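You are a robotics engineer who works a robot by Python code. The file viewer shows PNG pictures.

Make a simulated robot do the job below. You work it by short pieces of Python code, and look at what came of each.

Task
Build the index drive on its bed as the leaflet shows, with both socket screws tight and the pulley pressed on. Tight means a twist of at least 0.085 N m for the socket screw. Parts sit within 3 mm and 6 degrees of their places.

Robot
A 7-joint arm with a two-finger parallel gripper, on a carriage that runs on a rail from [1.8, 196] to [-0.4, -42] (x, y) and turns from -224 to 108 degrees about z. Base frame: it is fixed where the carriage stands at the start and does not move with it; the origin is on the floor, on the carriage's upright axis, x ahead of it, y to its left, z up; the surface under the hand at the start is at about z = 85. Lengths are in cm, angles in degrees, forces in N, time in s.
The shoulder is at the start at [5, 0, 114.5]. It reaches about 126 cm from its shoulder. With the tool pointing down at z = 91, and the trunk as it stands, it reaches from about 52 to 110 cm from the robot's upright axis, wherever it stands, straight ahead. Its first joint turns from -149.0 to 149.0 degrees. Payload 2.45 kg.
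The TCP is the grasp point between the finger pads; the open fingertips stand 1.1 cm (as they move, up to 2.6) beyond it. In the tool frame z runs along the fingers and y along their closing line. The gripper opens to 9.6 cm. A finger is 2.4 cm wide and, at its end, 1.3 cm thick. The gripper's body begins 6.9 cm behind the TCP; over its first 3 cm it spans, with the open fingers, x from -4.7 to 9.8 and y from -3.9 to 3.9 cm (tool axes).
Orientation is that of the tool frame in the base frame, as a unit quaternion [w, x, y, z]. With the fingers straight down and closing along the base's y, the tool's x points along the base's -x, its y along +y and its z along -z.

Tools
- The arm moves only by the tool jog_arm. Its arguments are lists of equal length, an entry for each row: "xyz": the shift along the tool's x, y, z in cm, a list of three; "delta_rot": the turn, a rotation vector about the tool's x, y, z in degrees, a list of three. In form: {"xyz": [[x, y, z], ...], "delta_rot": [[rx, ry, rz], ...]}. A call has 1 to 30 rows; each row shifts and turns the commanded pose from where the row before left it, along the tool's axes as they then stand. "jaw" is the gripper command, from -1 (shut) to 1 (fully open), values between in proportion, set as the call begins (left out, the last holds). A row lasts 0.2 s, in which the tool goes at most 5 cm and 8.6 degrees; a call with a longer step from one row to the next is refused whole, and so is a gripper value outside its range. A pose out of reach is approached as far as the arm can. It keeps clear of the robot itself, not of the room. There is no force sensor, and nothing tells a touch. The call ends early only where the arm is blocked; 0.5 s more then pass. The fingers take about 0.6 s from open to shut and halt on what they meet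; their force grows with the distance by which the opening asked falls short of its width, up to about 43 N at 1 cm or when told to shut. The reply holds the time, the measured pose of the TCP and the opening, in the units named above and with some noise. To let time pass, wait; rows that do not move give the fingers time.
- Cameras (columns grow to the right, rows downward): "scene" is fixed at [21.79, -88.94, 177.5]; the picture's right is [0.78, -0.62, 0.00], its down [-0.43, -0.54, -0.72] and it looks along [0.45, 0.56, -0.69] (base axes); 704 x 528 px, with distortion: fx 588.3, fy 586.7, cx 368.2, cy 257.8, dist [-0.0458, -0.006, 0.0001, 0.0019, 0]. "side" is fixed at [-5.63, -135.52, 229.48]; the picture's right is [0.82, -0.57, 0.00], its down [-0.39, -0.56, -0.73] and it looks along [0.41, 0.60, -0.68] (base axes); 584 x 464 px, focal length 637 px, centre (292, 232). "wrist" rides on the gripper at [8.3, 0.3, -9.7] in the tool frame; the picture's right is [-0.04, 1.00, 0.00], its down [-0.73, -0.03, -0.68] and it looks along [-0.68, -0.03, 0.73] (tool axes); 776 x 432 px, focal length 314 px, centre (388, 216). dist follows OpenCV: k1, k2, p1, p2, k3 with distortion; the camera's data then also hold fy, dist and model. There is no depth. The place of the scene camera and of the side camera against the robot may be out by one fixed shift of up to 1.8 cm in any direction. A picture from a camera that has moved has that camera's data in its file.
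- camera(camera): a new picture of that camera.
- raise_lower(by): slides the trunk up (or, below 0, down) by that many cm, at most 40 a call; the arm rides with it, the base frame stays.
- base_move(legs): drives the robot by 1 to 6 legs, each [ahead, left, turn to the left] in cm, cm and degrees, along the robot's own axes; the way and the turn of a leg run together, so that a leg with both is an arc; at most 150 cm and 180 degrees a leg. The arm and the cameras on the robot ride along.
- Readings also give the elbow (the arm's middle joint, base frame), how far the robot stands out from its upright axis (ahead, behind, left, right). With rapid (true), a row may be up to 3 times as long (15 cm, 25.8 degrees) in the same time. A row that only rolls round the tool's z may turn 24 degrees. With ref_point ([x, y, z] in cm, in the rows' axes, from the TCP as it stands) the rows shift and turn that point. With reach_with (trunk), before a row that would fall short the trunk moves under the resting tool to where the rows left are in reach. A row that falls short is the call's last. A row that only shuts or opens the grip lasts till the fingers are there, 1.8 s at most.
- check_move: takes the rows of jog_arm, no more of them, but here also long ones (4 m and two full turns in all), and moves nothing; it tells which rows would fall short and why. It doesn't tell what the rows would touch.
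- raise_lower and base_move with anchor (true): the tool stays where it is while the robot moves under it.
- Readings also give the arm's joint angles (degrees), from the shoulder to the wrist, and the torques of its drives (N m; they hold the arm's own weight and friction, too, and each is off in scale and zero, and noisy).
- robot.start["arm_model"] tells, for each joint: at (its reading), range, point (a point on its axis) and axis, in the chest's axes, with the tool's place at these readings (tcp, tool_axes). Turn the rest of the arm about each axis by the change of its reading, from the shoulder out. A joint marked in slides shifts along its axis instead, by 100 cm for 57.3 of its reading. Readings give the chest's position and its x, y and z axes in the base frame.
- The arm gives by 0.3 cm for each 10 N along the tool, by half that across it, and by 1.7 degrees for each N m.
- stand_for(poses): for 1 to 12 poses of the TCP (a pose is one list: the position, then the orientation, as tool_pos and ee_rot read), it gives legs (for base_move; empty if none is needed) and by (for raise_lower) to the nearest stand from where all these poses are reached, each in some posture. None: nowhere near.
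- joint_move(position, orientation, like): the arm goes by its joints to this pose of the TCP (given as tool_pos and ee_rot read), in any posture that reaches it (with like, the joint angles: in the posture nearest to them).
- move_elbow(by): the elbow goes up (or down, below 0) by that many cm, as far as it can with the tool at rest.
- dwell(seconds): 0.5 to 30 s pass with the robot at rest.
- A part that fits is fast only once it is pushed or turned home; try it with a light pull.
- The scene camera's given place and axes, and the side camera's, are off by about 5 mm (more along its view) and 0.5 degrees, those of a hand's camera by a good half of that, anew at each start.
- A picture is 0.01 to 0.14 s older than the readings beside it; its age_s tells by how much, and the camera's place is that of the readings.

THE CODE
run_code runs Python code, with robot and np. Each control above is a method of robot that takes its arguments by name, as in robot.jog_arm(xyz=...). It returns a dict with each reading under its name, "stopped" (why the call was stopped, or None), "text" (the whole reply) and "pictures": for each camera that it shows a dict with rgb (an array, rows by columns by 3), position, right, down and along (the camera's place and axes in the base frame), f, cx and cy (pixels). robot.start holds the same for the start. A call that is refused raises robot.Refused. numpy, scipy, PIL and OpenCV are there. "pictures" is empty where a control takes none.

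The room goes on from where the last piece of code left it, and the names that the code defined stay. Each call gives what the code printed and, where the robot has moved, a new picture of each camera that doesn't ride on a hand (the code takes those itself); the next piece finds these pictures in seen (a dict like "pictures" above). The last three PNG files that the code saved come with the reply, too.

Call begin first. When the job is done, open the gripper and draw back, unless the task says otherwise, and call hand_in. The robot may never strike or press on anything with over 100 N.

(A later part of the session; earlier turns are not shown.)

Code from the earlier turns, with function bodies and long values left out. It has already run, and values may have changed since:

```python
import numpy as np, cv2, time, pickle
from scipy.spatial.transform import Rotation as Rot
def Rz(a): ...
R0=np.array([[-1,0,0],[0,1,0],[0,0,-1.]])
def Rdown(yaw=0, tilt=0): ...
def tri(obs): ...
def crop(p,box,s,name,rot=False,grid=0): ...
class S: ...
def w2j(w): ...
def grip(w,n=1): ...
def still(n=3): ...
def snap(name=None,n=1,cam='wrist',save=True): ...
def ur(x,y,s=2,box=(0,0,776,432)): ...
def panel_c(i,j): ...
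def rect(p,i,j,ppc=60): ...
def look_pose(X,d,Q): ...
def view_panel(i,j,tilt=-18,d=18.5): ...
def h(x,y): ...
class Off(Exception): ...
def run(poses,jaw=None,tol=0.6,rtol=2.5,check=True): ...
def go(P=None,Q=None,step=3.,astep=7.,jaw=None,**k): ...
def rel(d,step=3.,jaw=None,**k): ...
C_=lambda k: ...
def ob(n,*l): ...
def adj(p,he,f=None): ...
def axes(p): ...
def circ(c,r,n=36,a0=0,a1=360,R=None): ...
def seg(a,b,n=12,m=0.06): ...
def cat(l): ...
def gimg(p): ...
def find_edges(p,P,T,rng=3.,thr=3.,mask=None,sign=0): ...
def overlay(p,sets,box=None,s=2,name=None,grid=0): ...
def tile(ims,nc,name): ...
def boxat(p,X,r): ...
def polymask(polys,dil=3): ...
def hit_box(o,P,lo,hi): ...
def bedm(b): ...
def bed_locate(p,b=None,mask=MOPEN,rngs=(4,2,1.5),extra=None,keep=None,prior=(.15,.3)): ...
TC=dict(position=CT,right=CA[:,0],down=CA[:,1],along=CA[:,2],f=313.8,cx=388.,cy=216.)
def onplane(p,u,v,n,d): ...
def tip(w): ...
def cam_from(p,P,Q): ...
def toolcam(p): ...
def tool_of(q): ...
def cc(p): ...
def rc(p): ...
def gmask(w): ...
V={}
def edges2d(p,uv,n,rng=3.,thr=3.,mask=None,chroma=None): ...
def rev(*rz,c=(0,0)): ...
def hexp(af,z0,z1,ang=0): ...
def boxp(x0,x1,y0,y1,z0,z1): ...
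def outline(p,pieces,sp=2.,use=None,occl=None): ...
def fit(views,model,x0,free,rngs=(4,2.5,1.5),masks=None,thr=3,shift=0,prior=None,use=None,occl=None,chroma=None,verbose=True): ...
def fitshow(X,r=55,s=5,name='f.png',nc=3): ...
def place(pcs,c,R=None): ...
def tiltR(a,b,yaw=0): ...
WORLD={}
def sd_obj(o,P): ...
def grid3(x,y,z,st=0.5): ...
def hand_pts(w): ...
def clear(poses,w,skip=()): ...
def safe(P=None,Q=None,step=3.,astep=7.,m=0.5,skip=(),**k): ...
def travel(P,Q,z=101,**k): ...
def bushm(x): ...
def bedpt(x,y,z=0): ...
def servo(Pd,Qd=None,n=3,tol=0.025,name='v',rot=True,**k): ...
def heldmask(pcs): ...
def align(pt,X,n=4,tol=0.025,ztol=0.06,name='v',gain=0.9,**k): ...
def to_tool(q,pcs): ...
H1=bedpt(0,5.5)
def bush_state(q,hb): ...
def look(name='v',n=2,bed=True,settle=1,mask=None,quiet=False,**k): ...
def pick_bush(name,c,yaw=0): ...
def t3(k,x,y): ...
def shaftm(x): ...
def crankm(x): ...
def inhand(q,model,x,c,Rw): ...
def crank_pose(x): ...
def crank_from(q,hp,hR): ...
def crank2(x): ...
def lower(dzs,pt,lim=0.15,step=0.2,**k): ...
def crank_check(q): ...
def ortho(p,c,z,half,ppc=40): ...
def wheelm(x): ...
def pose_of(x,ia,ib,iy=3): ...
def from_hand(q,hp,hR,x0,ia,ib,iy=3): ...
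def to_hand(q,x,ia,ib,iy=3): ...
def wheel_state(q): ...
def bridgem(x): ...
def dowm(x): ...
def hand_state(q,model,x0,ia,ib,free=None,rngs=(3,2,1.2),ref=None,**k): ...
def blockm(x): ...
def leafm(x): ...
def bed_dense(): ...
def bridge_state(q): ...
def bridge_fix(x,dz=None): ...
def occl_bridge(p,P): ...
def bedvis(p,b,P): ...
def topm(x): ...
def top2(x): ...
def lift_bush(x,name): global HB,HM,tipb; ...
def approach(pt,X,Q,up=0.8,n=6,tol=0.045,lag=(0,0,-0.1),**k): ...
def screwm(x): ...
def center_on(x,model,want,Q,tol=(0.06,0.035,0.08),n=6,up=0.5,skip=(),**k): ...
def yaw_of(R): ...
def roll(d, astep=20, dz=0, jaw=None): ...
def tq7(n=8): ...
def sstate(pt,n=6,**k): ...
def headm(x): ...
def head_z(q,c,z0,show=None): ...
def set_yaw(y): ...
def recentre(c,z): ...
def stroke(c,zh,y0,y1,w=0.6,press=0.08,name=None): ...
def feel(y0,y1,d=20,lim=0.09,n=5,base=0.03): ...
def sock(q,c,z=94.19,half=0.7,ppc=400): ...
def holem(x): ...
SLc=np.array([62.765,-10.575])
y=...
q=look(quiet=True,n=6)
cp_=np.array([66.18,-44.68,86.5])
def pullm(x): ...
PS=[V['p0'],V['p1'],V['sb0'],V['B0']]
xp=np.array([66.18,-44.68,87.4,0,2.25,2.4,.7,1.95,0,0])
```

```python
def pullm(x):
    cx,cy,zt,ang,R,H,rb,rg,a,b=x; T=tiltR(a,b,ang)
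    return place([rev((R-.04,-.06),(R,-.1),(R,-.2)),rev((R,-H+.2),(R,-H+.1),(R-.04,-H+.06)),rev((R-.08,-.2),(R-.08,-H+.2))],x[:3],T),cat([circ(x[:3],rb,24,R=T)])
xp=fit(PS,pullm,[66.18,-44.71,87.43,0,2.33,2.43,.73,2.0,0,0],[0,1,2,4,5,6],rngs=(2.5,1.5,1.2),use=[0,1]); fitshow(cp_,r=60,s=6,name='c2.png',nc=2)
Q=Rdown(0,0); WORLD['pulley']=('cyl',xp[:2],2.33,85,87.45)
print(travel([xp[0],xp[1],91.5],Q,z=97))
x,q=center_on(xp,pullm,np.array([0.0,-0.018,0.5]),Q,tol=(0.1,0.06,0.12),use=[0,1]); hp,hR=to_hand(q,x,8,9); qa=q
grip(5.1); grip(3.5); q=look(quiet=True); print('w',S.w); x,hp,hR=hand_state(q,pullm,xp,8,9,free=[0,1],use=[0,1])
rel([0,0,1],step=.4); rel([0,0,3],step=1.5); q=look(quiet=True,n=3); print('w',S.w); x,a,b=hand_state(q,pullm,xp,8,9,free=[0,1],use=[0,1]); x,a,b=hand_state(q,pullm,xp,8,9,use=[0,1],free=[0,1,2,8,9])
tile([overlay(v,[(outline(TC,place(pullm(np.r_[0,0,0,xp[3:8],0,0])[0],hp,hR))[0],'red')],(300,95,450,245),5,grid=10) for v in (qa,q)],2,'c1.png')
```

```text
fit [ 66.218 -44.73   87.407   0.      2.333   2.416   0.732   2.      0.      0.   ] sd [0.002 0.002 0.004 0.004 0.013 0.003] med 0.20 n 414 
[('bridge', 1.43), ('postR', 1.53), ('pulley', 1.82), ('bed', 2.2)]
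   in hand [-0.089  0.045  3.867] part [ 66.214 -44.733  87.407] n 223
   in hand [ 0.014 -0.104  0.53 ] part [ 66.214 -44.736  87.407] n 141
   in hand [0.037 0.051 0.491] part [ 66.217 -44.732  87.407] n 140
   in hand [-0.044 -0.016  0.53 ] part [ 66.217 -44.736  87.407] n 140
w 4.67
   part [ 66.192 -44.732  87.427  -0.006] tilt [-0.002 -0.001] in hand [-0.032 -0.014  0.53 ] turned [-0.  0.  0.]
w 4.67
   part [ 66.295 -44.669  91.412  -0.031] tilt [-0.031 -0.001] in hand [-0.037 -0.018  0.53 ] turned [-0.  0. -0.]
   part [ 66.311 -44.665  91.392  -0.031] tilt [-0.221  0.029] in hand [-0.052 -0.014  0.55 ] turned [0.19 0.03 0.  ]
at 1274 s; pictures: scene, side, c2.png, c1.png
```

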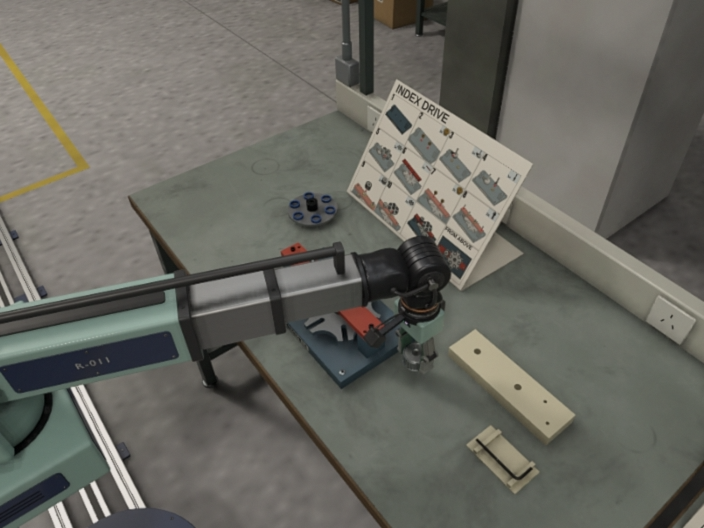

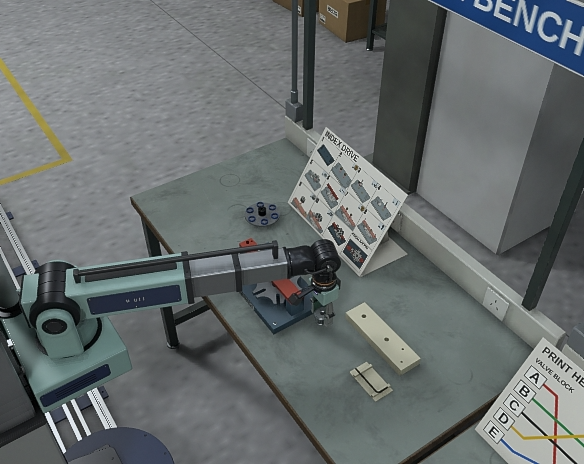

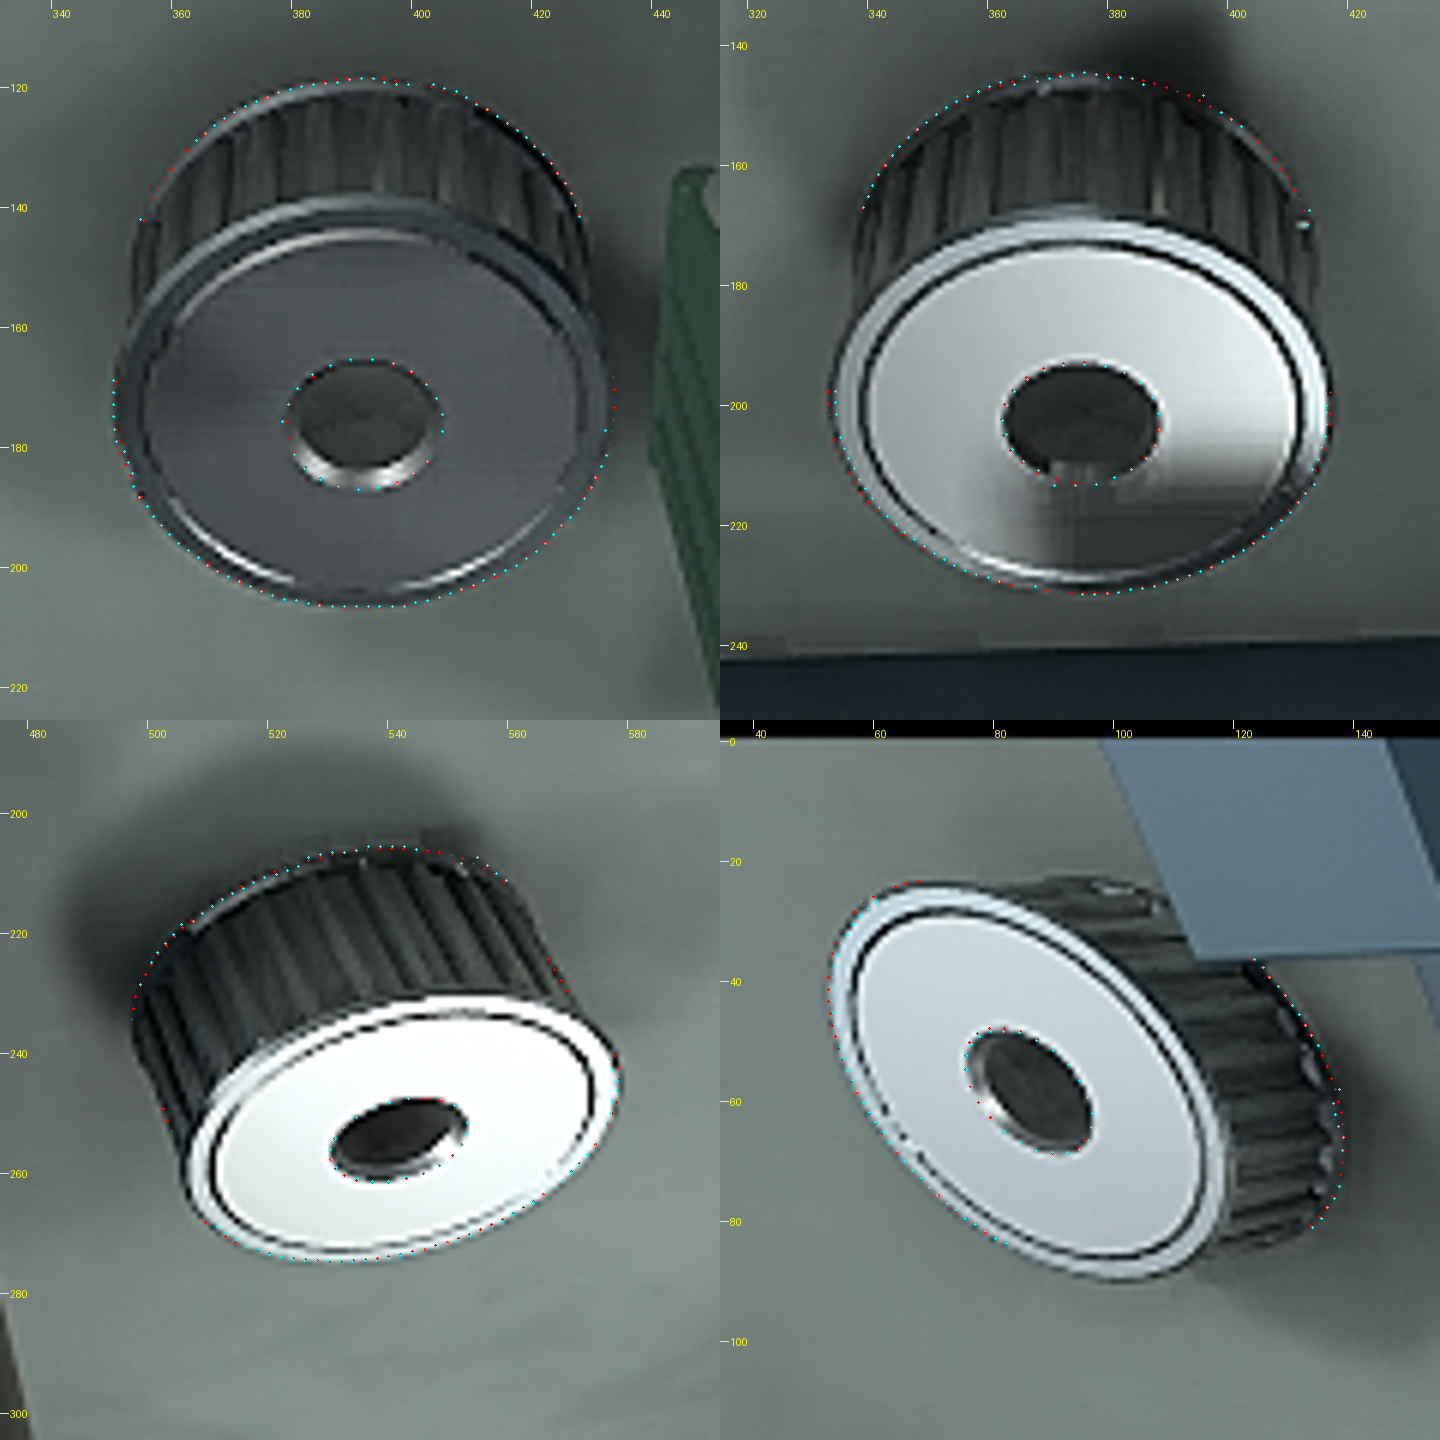

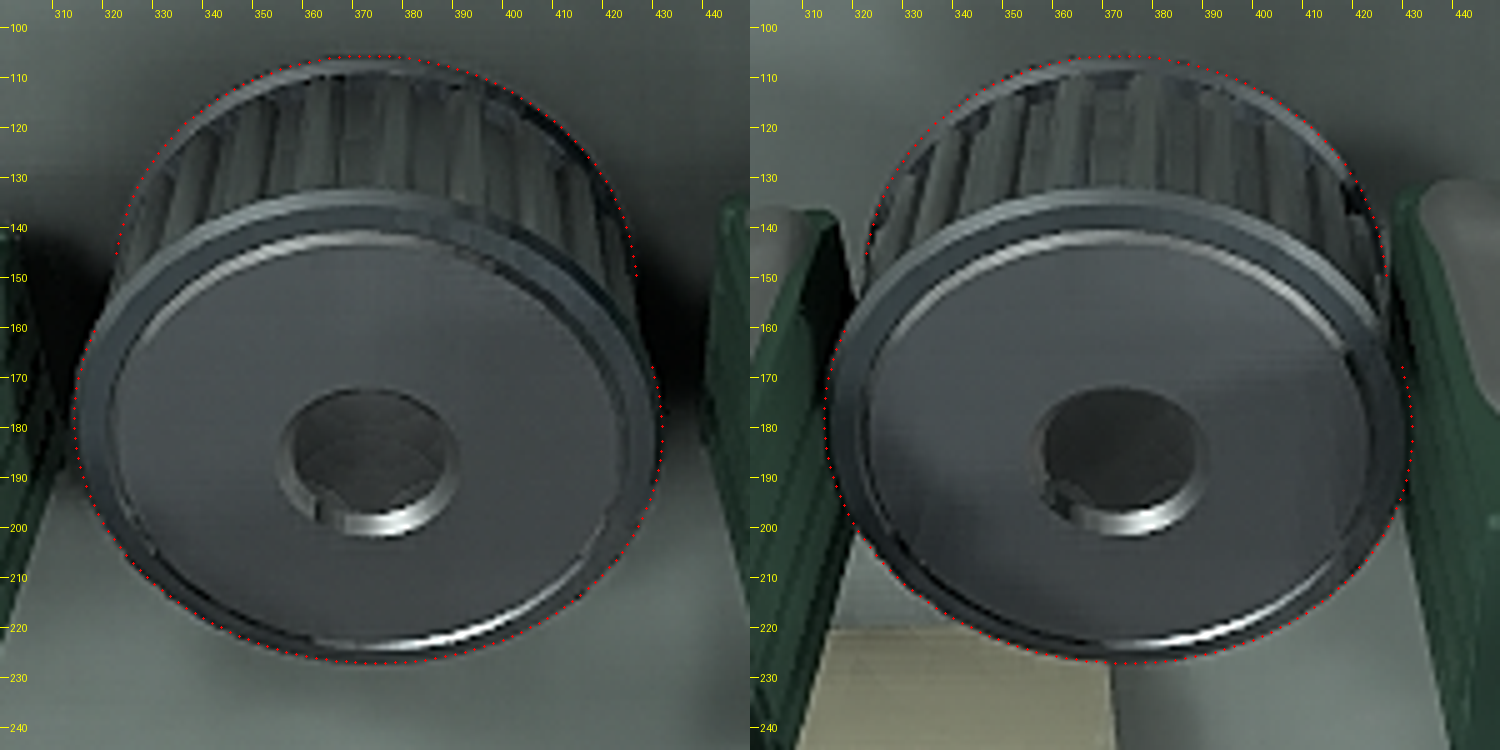

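```python
WORLD.pop('pulley'); hp=np.array([-0.037,-0.017,0.53]); bot=hp+[0,0,2.41]; HM=heldmask([hp+rev((2.35,0),(2.35,2.45))])
Q=Rdown(0,0); T1=np.array([62.68,-18.10,96.7]); rel([0,-1,3])
print(travel(T1+[0,0,1.8]-Q@bot,Q,z=102.5)); q=look(mask=HM); lag=tool_of(q)[0]-S.cp
q=approach(bot,T1+[0,0,.3],Q,mask=HM,tol=0.035,lag=lag,n=8); lag=tool_of(q)[0]-S.cp; t2free=S.tq[1]
q=lower([.35,.2,.2,.25,.25,.25,.25,.25,.25,.25,.25],bot,mask=HM,lim=lag[2]+0.2,step=.15); x,a,b=hand_state(q,pullm,xp,8,9,use=[0,1],free=[0,1,2,8,9])
crop(q,(250,40,530,260),4,'c1.png',grid=20)
```

```text
[('crankshaft', 2.71), ('bush3', 4.64), ('shaft', 4.8), ('bridge', 5.36)]
v n 403 med 0.16 tool [ 62.787 -18.025 101.298] -cmd [ 0.144  0.058 -0.142] rot [-0.08 -0.03 -0.51] sd 0.008 fix [-0.04  0.03  0.02]
   miss [ 0.011 -0.025  0.065] n 394 sd 0.006 rot [-0.06 -0.05 -0.51]
pt [ 62.658 -18.103  96.565] lag [ 0.122  0.06  -0.228] rot [-0.08 -0.01 -0.51] n 385 tq [-2.1 21.4  3.4  2.4 -0.2  0.4]
pt [ 62.661 -18.102  96.388] lag [ 0.124  0.06  -0.205] rot [-0.08 -0.02 -0.51] n 380 tq [-0.8 21.4  4.2  2.3 -0.2  0.3]
pt [ 62.665 -18.109  96.217] lag [ 0.128  0.053 -0.175] rot [-0.07 -0.02 -0.51] n 373 tq [-1.2 21.2  3.8  2.4 -0.2  0.4]
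pt [ 62.667 -18.109  95.962] lag [ 0.131  0.054 -0.181] rot [-0.09 -0.01 -0.51] n 372 tq [-1.7 21.   3.3  2.  -0.1  0.4]
pt [ 62.669 -18.112  95.719] lag [ 0.131  0.05  -0.174] rot [-0.07 -0.03 -0.51] n 360 tq [-1.1 20.7  3.3  2.5 -0.2  0.4]
pt [ 62.674 -18.112  95.495] lag [ 0.137  0.05  -0.147] rot [-0.07 -0.03 -0.51] n 355 tq [-1.3 21.   3.   2.2 -0.3  0.3]
pt [ 62.678 -18.112  95.244] lag [ 0.141  0.051 -0.148] rot [-0.08 -0.01 -0.51] n 344 tq [-1.3 21.4  2.8  2.  -0.2  0.4]
pt [ 62.676 -18.116  94.995] lag [ 0.139  0.046 -0.147] rot [-0.06 -0.03 -0.51] n 336 tq [-1.4 21.   2.8  1.5 -0.2  0.4]
pt [ 62.679 -18.117  94.724] lag [ 0.142  0.045 -0.169] rot [-0.07 -0.03 -0.51] n 328 tq [-1.  21.   2.2  1.6 -0.2  0.4]
pt [ 62.684 -18.115  94.488] lag [ 0.147  0.048 -0.155] rot [-0.07 -0.02 -0.51] n 327 tq [-1.4 20.8  2.2  1.8 -0.2  0.4]
pt [ 62.674 -18.094  94.483] lag [0.135 0.068 0.091] rot [-0.06 -0.05 -0.51] n 325 tq [-0.9 17.4  1.9  0.9 -0.3  0.4]
   part [ 62.675 -18.089  96.899  -0.006] tilt [-0.087  0.384] in hand [-0.04  -0.015  0.524] turned [ 0.12  0.45 -0.  ]
at 1295 s; pictures: scene, side, c1.png
```

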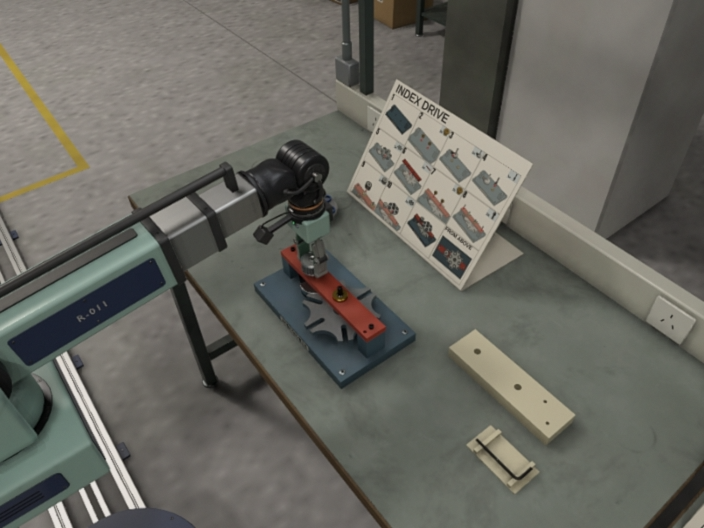

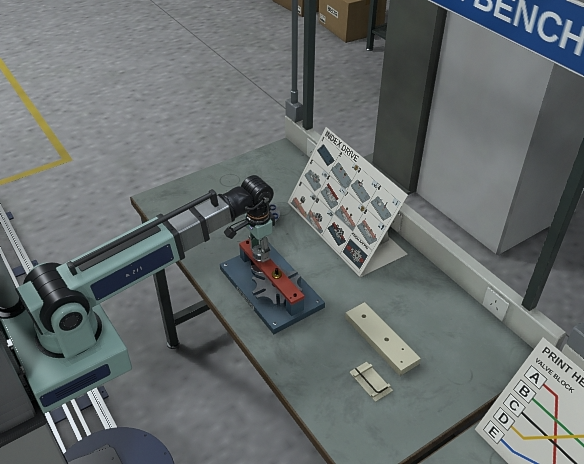

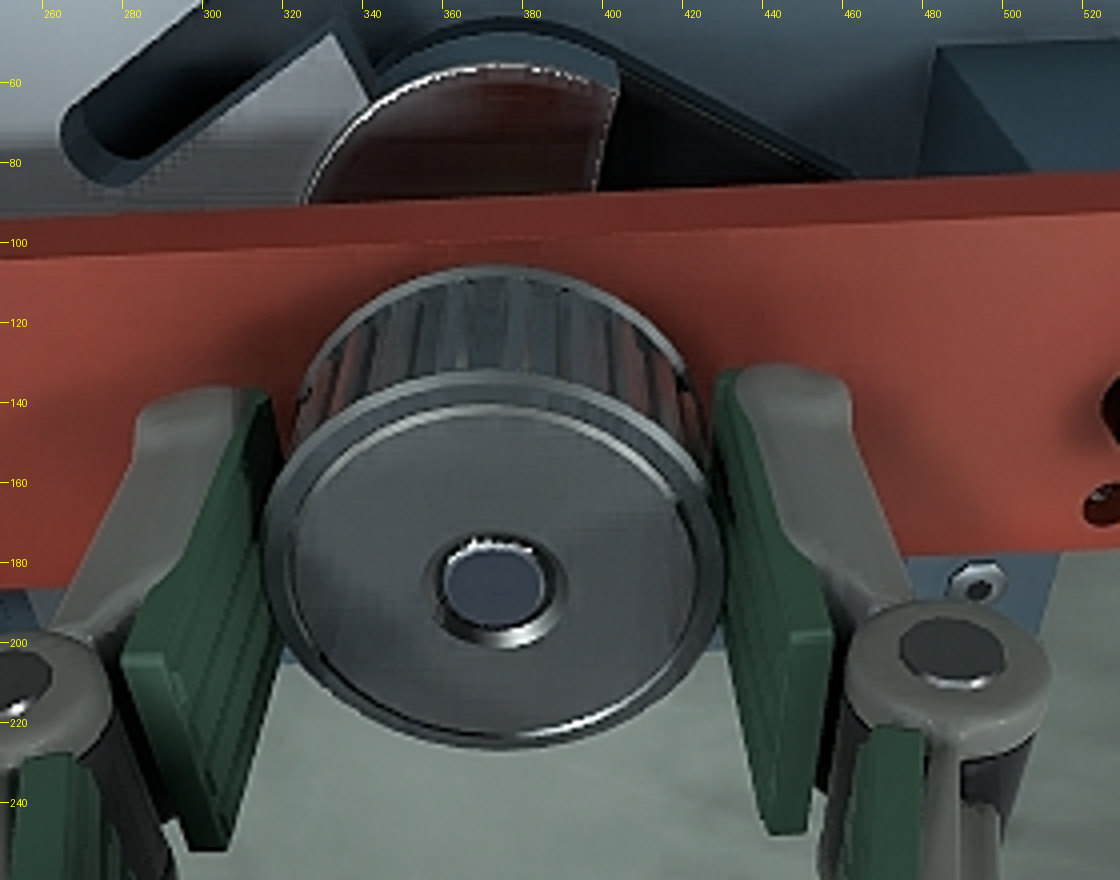

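```python
zc=S.cp[2]
for i in range(4):
    q=lower([.17],bot,mask=HM,lim=9,step=.1); x,a,b=hand_state(q,pullm,xp,8,9,use=[0,1],free=[0,1,2])
```

```text
pt [ 62.672 -18.094  94.482] lag [0.131 0.07  0.26 ] rot [-0.1  -0.09 -0.51] n 327 tq [-1.3 16.   1.9 -0.1 -0.2  0.3]
   part [ 62.663 -18.091  96.892  -0.014] tilt [-0.007 -0.103] in hand [-0.032 -0.018  0.53 ] turned [-0.  0. -0.]
pt [ 62.667 -18.091  94.481] lag [0.125 0.074 0.428] rot [-0.14 -0.13 -0.51] n 328 tq [-1.5 12.4  0.8 -0.4 -0.2  0.2]
   part [ 62.656 -18.087  96.891  -0.016] tilt [-0.042 -0.147] in hand [-0.031 -0.019  0.53 ] turned [-0.  0. -0.]
pt [ 62.665 -18.091  94.481] lag [0.12  0.074 0.599] rot [-0.13 -0.17 -0.51] n 329 tq [-1.   9.6  0.4 -1.3 -0.1  0.2]
   part [ 62.653 -18.088  96.89   -0.01 ] tilt [-0.035 -0.187] in hand [-0.033 -0.019  0.531] turned [-0.  0. -0.]
pt [ 62.664 -18.096  94.478] lag [0.113 0.066 0.766] rot [-0.05 -0.28 -0.52] n 328 tq [-0.8  6.2 -0.4 -2.  -0.3  0.2]
   part [ 62.65  -18.094  96.89   -0.024] tilt [ 0.039 -0.299] in hand [-0.035 -0.017  0.528] turned [ 0.  0. -0.]
at 1299 s; pictures: scene, side
```

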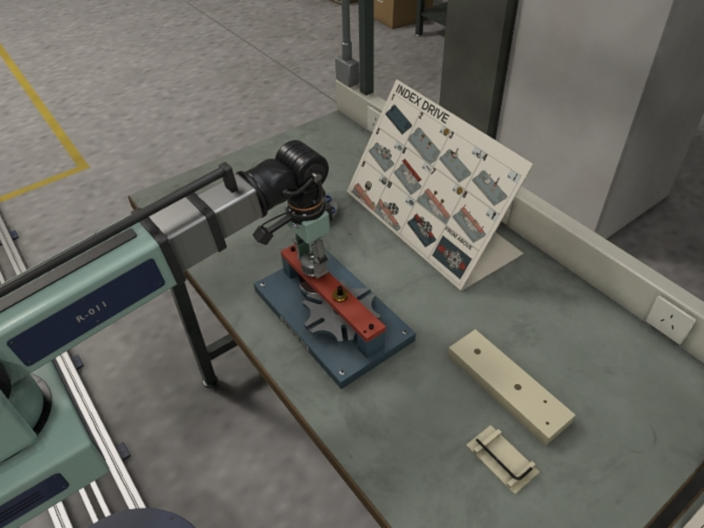

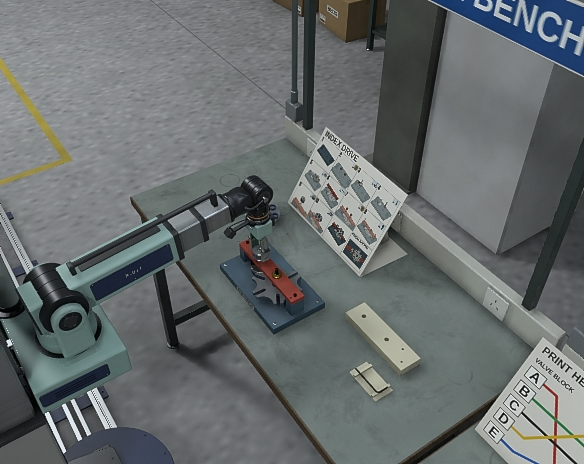

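```python
go([S.cp[0],S.cp[1],zc+0.2],step=.3); qa=look(mask=HM,n=3); print(tool_of(qa)[0]+tool_of(qa)[1]@bot,S.tq[1])
rel([0,0,.35],step=.12); qb=look(mask=HM,n=3); print(tool_of(qb)[0]+tool_of(qb)[1]@bot,S.tq[1]); tq=[]
tile([crop(v,(310,30,450,230),6,None,grid=10) for v in (qa,qb)],2,'c1.png')
```

```text
v n 327 med 0.18 tool [ 62.602 -18.115  97.424] -cmd [ 0.102  0.026 -0.109] rot [ 0.07 -0.21 -0.49] sd 0.006 fix [-0.08  0.03  0.03]
[ 62.649 -18.129  94.484] 20.17
v n 330 med 0.17 tool [ 62.66  -18.105  97.625] -cmd [ 0.161  0.037 -0.258] rot [-0.1   0.02 -0.51] sd 0.006 fix [ 0.05  0.02 -0.06]
[ 62.696 -18.127  94.685] 23.88
at 1302 s; pictures: scene, side, c1.png
```

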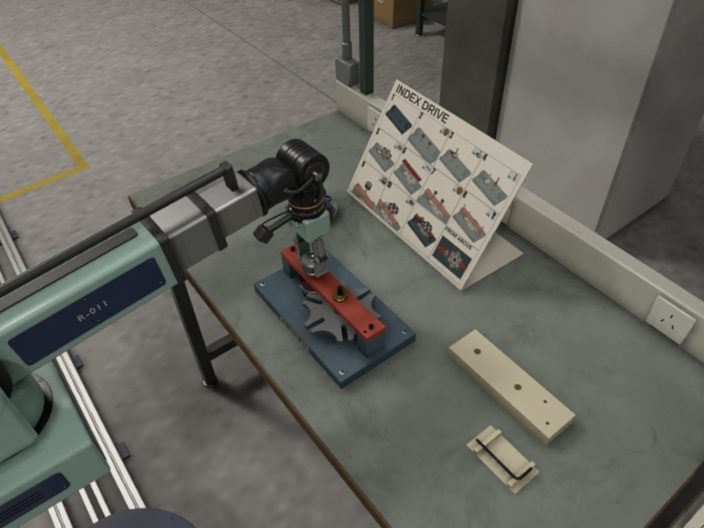

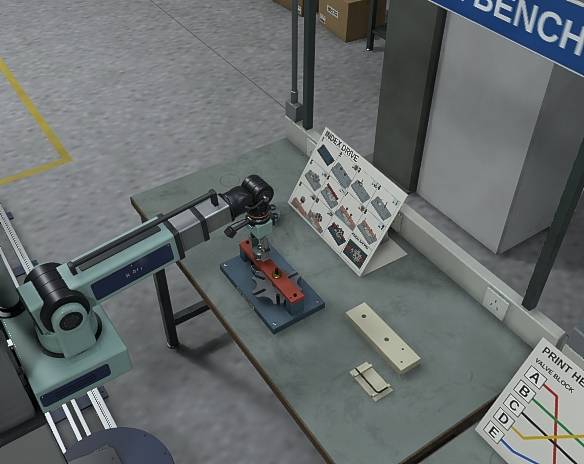

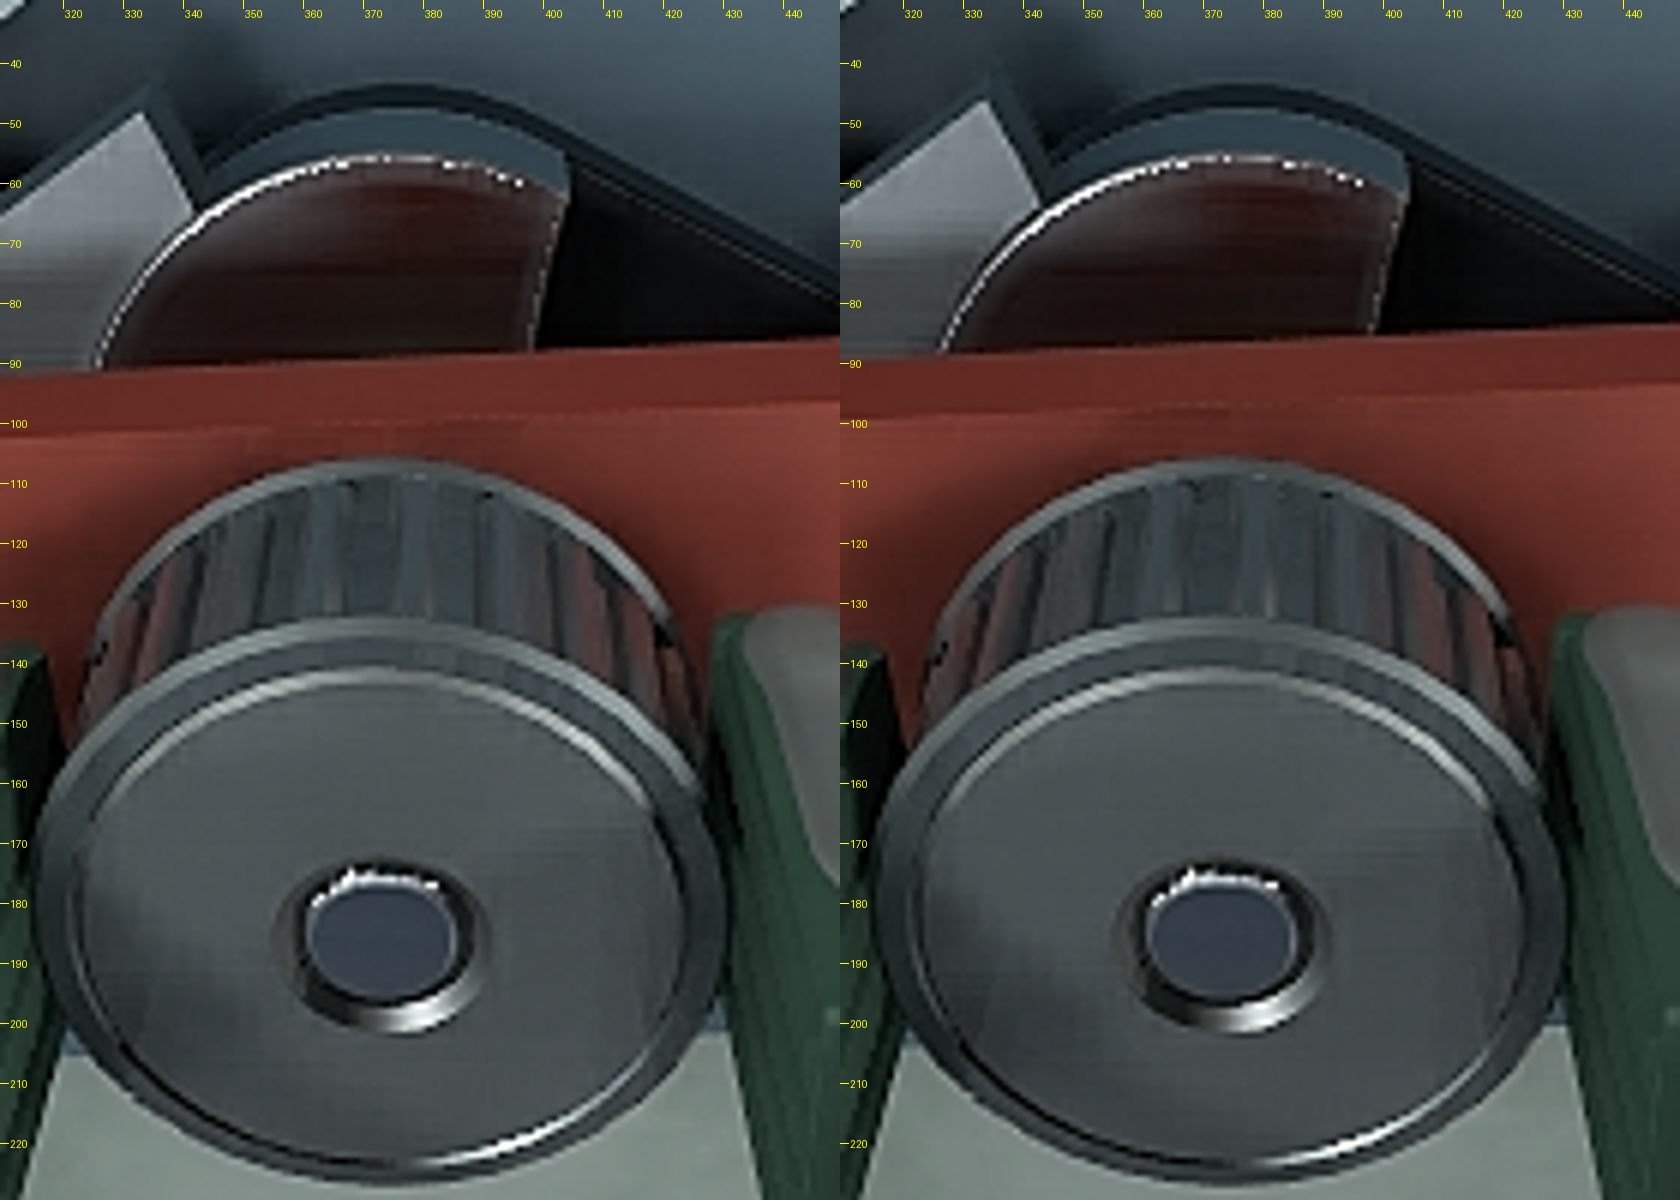

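```python
go([S.cp[0],S.cp[1],zc-0.1],step=.15); q=look(mask=HM); print(tool_of(q)[0]+tool_of(q)[1]@bot); rel([0,0,.25],step=.2)
grip(5.8); rel([0,0,1],step=.5); rel([0,0,4],step=2); WORLD['pulley']=('cyl',H1[:2],2.35,94.4,96.9)
# the shaft's hexagon from two sides
hx=[]
for yaw,P in ((0,[60.5,-27.07,100.3]),(90,[62.62,-29,100.3])):
    print(travel(P,Rdown(yaw,0),z=101.5,m=1)); hx.append(look('h%d'%yaw,n=5))
xt2=fit(hx,top2,[62.625,-27.07,96.42,0],[0,1,2,3],rngs=(2,1.2)); i2=fitshow(xt2[:3],r=28,s=9,name=None)
def enh(o,m=60): return np.clip((o.astype(float)/m)**.7*255,0,255).astype(np.uint8)
tile(i2+[enh(ortho(v,xt2[:2],96.42,.8,315)) for v in hx],2,'c2.png')
grip(9.6); cd=np.array([78.16,5.58,86.5])
for k,(yaw,tilt,d) in enumerate([(0,10,23),(90,10,23)]):
    Q=Rdown(yaw,tilt); P=look_pose(cd,d,Q)+Rz(yaw)@[3,0,0]; print(P,travel(P,Q,z=103 if k==0 else 99,m=1.5)); look('d%d'%k,n=4)
tile([crop(V['d%d'%k],boxat(V['d%d'%k],cd,110),4,None,grid=20) for k in range(2)],2,'c1.png')
```

```text
v n 325 med 0.18 tool [ 62.65  -18.118  97.422] -cmd [0.151 0.024 0.19 ] rot [-0.01 -0.17 -0.51] sd 0.006 fix [ 0.03 -0.03 -0.01]
[ 62.696 -18.136  94.482]
[('shaft', 2.34), ('pulley', 2.73), ('bush4', 3.88), ('crankshaft', 4.32)]
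h0 n 485 med 0.19 tool [ 60.51  -26.992 100.174] -cmd [ 0.01   0.078 -0.126] rot [-0.06 -0.13 -0.52] sd 0.006 fix [-0.    0.04 -0.02]
[('shaft', 2.31), ('bush4', 3.87), ('bridge', 4.41), ('wheelhub', 6.23)]
h90 n 401 med 0.15 tool [ 62.533 -28.94  100.138] -cmd [-0.087  0.06  -0.162] rot [ 0.03 -0.13 -0.53] sd 0.008 fix [-0.11  0.03 -0.04]
fit [ 62.628 -27.089  96.38   -1.146] sd [0.004 0.004 0.009 0.732] med 0.17 n 83 
[75.236  5.811 94.809] [('dialhub', 5.98), ('dial', 6.99), ('table', 8.49), ('leaflet', 9.0)]
d0 n 71 med 0.05 tool [75.639  5.779 94.73 ] -cmd [ 0.403 -0.032 -0.079] rot [-0.07  0.05 -0.44] sd 0.064 fix [-0.    0.07  0.07]
[77.929  2.656 94.809] [('dialhub', 5.98), ('dial', 6.99), ('leaflet', 8.32), ('table', 8.49)]
d1 n 22 med 0.02 tool [78.199  2.497 94.78 ] -cmd [ 0.27  -0.159 -0.029] rot [ 0.26  0.14 -0.34] sd 0.137 fix [-0.03  0.06  0.04]
at 1325 s; pictures: scene, side, c2.png, c1.png
```

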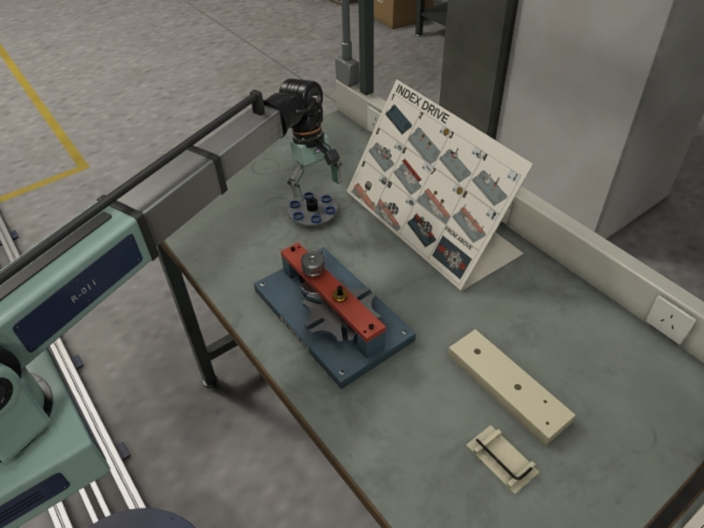

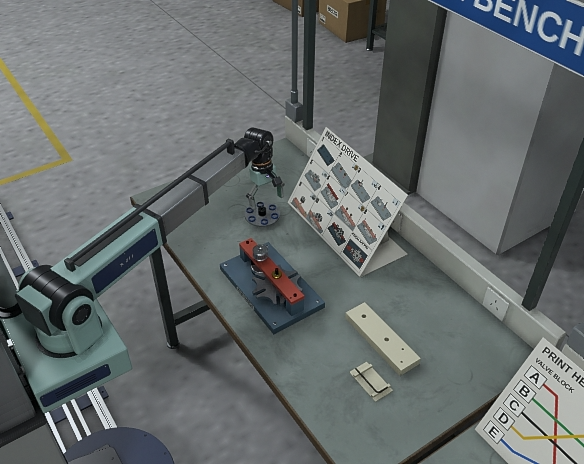

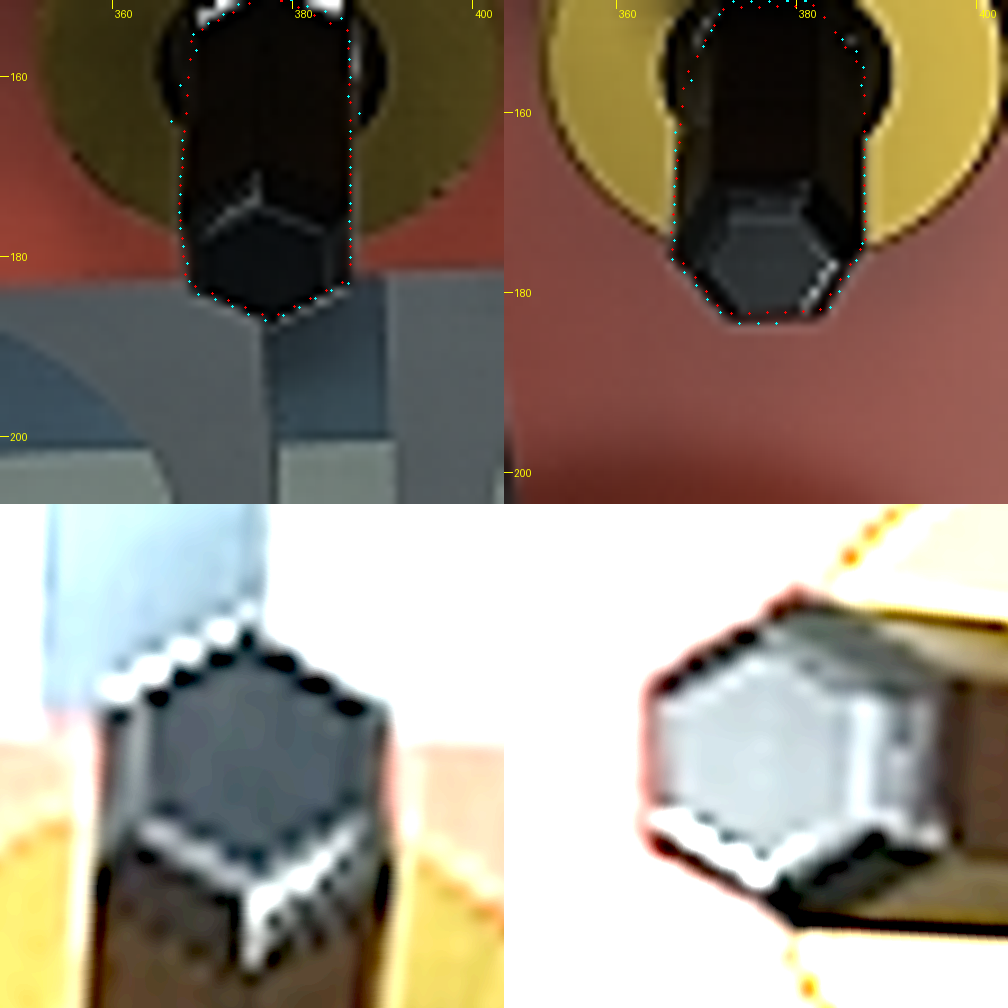

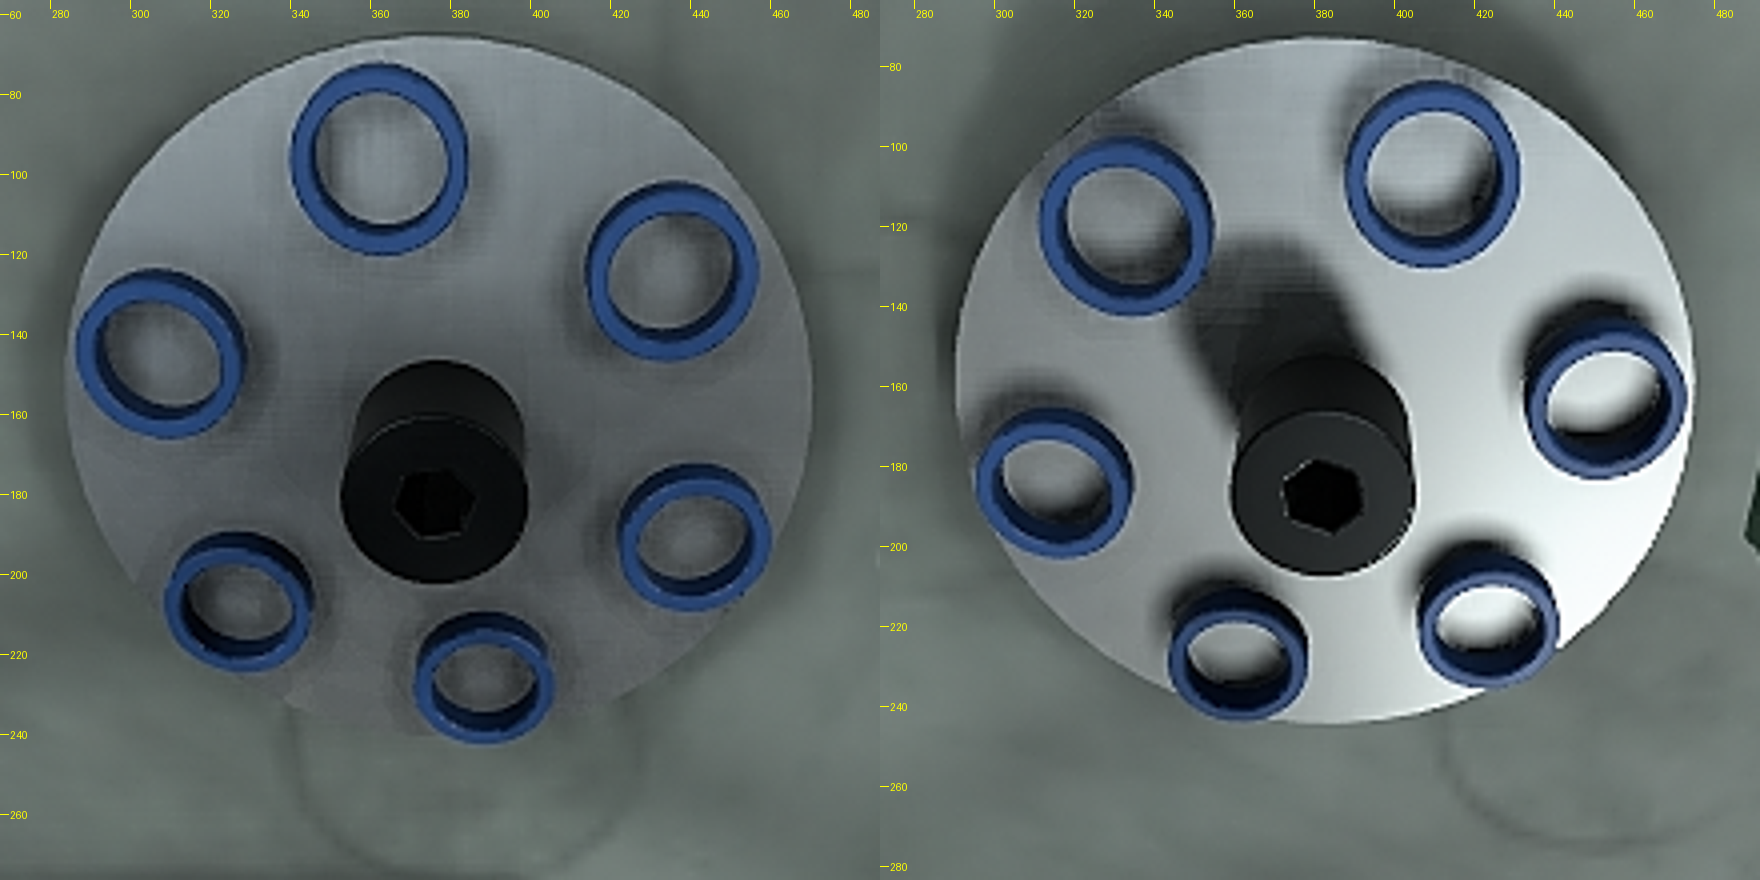

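```python
def dialm(x):
    cx,cy,zt,ang,R,zd,Rr,ro,zr,rh,af,ha,a,b=x; T=tiltR(a,b,ang); c=np.array([cx,cy,zt]); pcs=[]
    for k in range(6):
        pcs.append(rev((ro,zd),(ro,zr-.04),(ro-.04,zr),c=Rr*np.array([np.cos(k*np.pi/3),np.sin(k*np.pi/3)])))
    pcs.append(rev((rh,zd),(rh,-.04),(rh-.04,0)))
    r=af/np.sqrt(3); l=[circ((0,0,zd),R,90)]
    for k in range(6):
        P,D=seg((r,0,0),(r/2,af/2,0),3,.25); Rk=Rz(60*k+30+ha); l.append((P@Rk.T,D@Rk.T))
    P,D=cat(l); return place(pcs,c,T),(P@T.T+c,D@T.T)
D=[V['d0'],V['d1']]
print(tri([(D[0],376,182),(D[1],382,187.5)]),tri([(D[0],362,97),(D[1],452.5,165)]),tri([(D[0],388.5,228),(D[1],314.5,186)]))
xd=fit(D+[V['B0']],dialm,[78.16,5.58,88.55,7,6,-2.5,4.55,1.3,-1.8,1.4,1.08,0,0,0],range(12),shift=.05,rngs=(5,3,1.5,1.2))
fitshow(cd,r=110,s=4,name='c1.png')
```

```text
(array([78.144,  5.479, 88.554]), [0.016, 0.016]) (array([73.654,  4.951, 86.893]), [0.004, 0.004]) (array([82.646,  6.01 , 86.928]), [0.007, 0.007])
fit [78.138  5.459 88.654  6.676  5.989 -2.189  4.497  1.244 -1.525  1.396  1.044 -1.517  0.     0.   ] sd [0.034 0.042 0.055 0.014 0.014 0.009 0.011 0.003 0.008 0.004 0.012 2.967] med 0.11 n 1591 [[-0.01, -0.05, 0.0], [0.02, 0.03, -0.04], [-0.02, 0.01, 0.04]]
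at 1325 s; pictures: none, as the robot has not moved
```

```python
xd[11]=0; WORLD['dial']=('cyl',xd[:2],6,85,86.5); WORLD['dialhub']=('cyl',xd[:2],1.42,85,88.7)
for k in range(6): WORLD['ring%d'%k]=('cyl',xd[:2]+4.5*np.array([np.cos(np.radians(xd[3]+60*k)),np.sin(np.radians(xd[3]+60*k))]),1.3,85,87.15)
grip(3.9); Q=Rdown(xd[3]+30+0.45,0)
print(travel([xd[0]-.3,xd[1]+.1,92.5],Q,z=96)); q=look(); x=fit([q],dialm,xd,[0,1,2,3],rngs=(5,2.5,1.2)); hp,hR=to_hand(q,x,12,13); print(hp)
print(safe(S.cp+S.cR@(hp-[0,-.018,.95]),step=1,skip=['dialhub'],m=.2)); q=look(); x=fit([q],dialm,x,[0,1,2,3,12,13],rngs=(5,2.5,1.2)); hp,hR=to_hand(q,x,12,13); print(hp)
ims=fitshow(cd,r=0,s=2,name='d1.png')
```

```text
[('dialhub', 1.27), ('ring2', 2.8), ('ring5', 2.8), ('ring3', 3.04)]
v n 17 med 0.01 tool [78.161  5.456 92.422] -cmd [ 0.324 -0.103 -0.078] rot [-0.1   0.02 -0.24] sd 0.149 fix [ 0.01 -0.    0.01]
fit [78.121  5.441 88.628  6.653  5.989 -2.189  4.497  1.244 -1.525  1.396  1.044  0.     0.     0.   ] sd [0.001 0.001 0.003 0.015] med 0.09 n 563 
[0.036 0.016 3.794]
Traceback (most recent call last):
  File "code92", line 6, in <module>
    print(safe(S.cp+S.cR@(hp-[0,-.018,.95]),step=1,skip=['dialhub'],m=.2)); q=look(); x=fit([q],dialm,x,[0,1,2,3,12,13],rngs=(5,2.5,1.2)); hp,hR=to_hand(q,x,12,13); print(hp)
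          ~~~~^^^^^^^^^^^^^^^^^^^^^^^^^^^^^^^^^^^^^^^^^^^^^^^^^^^^^^^^^^^
Off: clearance [('ring2', -0.05), ('ring5', 0.21), ('dial', 0.6), ('ring3', 1.16)]
at 1331 s; pictures: scene, side
```

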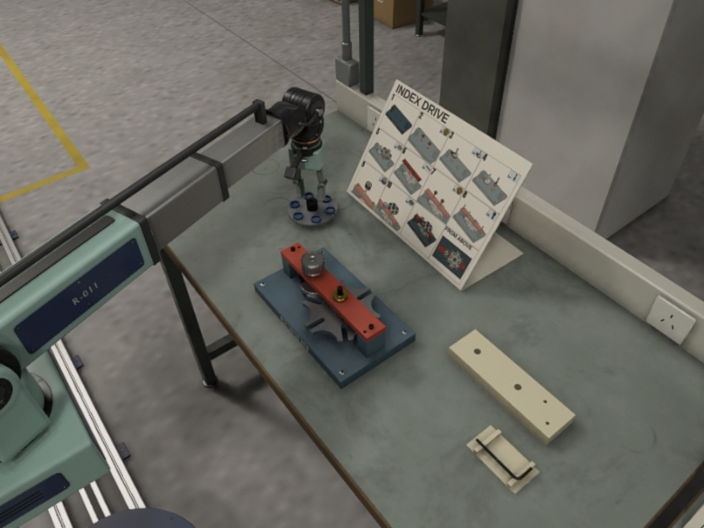

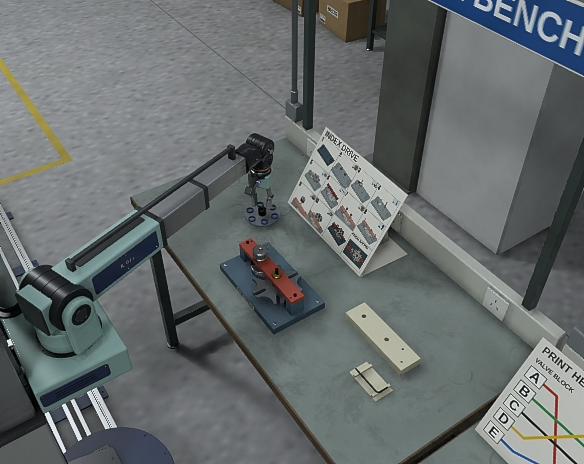

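```python
print(safe(S.cp+S.cR@(hp-[0,-.018,1.38]),step=1,skip=['dialhub'],m=.2)); q=look(); x=fit([q],dialm,x,[0,1,2,3,12,13],rngs=(5,2.5,1.2)); hp,hR=to_hand(q,x,12,13); print(hp)
assert abs(hp[1]+.018)<0.12 and abs(hp[0])<0.2 and hp[2]>1.2
grip(3.2); grip(1.6); q=look(quiet=True); print('w',S.w); x,hp,hR=hand_state(q,dialm,xd,12,13,rngs=(5,2.5,1.2))
rel([0,0,1],step=.4); rel([0,0,4],step=1.5); q=look(quiet=True,n=3); print('w',S.w); x,hp,hR=hand_state(q,dialm,xd,12,13)
print(Rot.from_matrix(R0@hR).as_rotvec(degrees=True))
ims=fitshow(cd,r=0,s=2,name='d1.png')
```

```text
[('ring2', 0.38), ('ring5', 0.44), ('dial', 1.03), ('ring3', 1.23)]
v n 15 med 0.01 tool [78.186  5.46  89.976] -cmd [ 0.398 -0.104 -0.11 ] rot [-0.11  0.08 -0.26] sd 0.148 fix [-0.03  0.   -0.03]
fit [78.168  5.458 88.594  6.607  5.989 -2.189  4.497  1.244 -1.525  1.396  1.044  0.    -0.111  0.124] sd [0.002 0.002 0.002 0.015 0.037 0.037] med 0.10 n 582 
[0.013 0.01  1.381]
w 2.52
   part [78.188  5.428 88.593  6.633] tilt [-0.187  0.192] in hand [ 0.014 -0.014  1.395] turned [ 0.03  0.1  -0.04]
w 2.52
   part [78.153  5.302 93.561  6.637] tilt [-0.205  0.194] in hand [ 0.012 -0.015  1.396] turned [-0.02  0.01 -0.02]
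[ -0.025   0.15  -30.207]
at 1337 s; pictures: scene, side, d1.png
```

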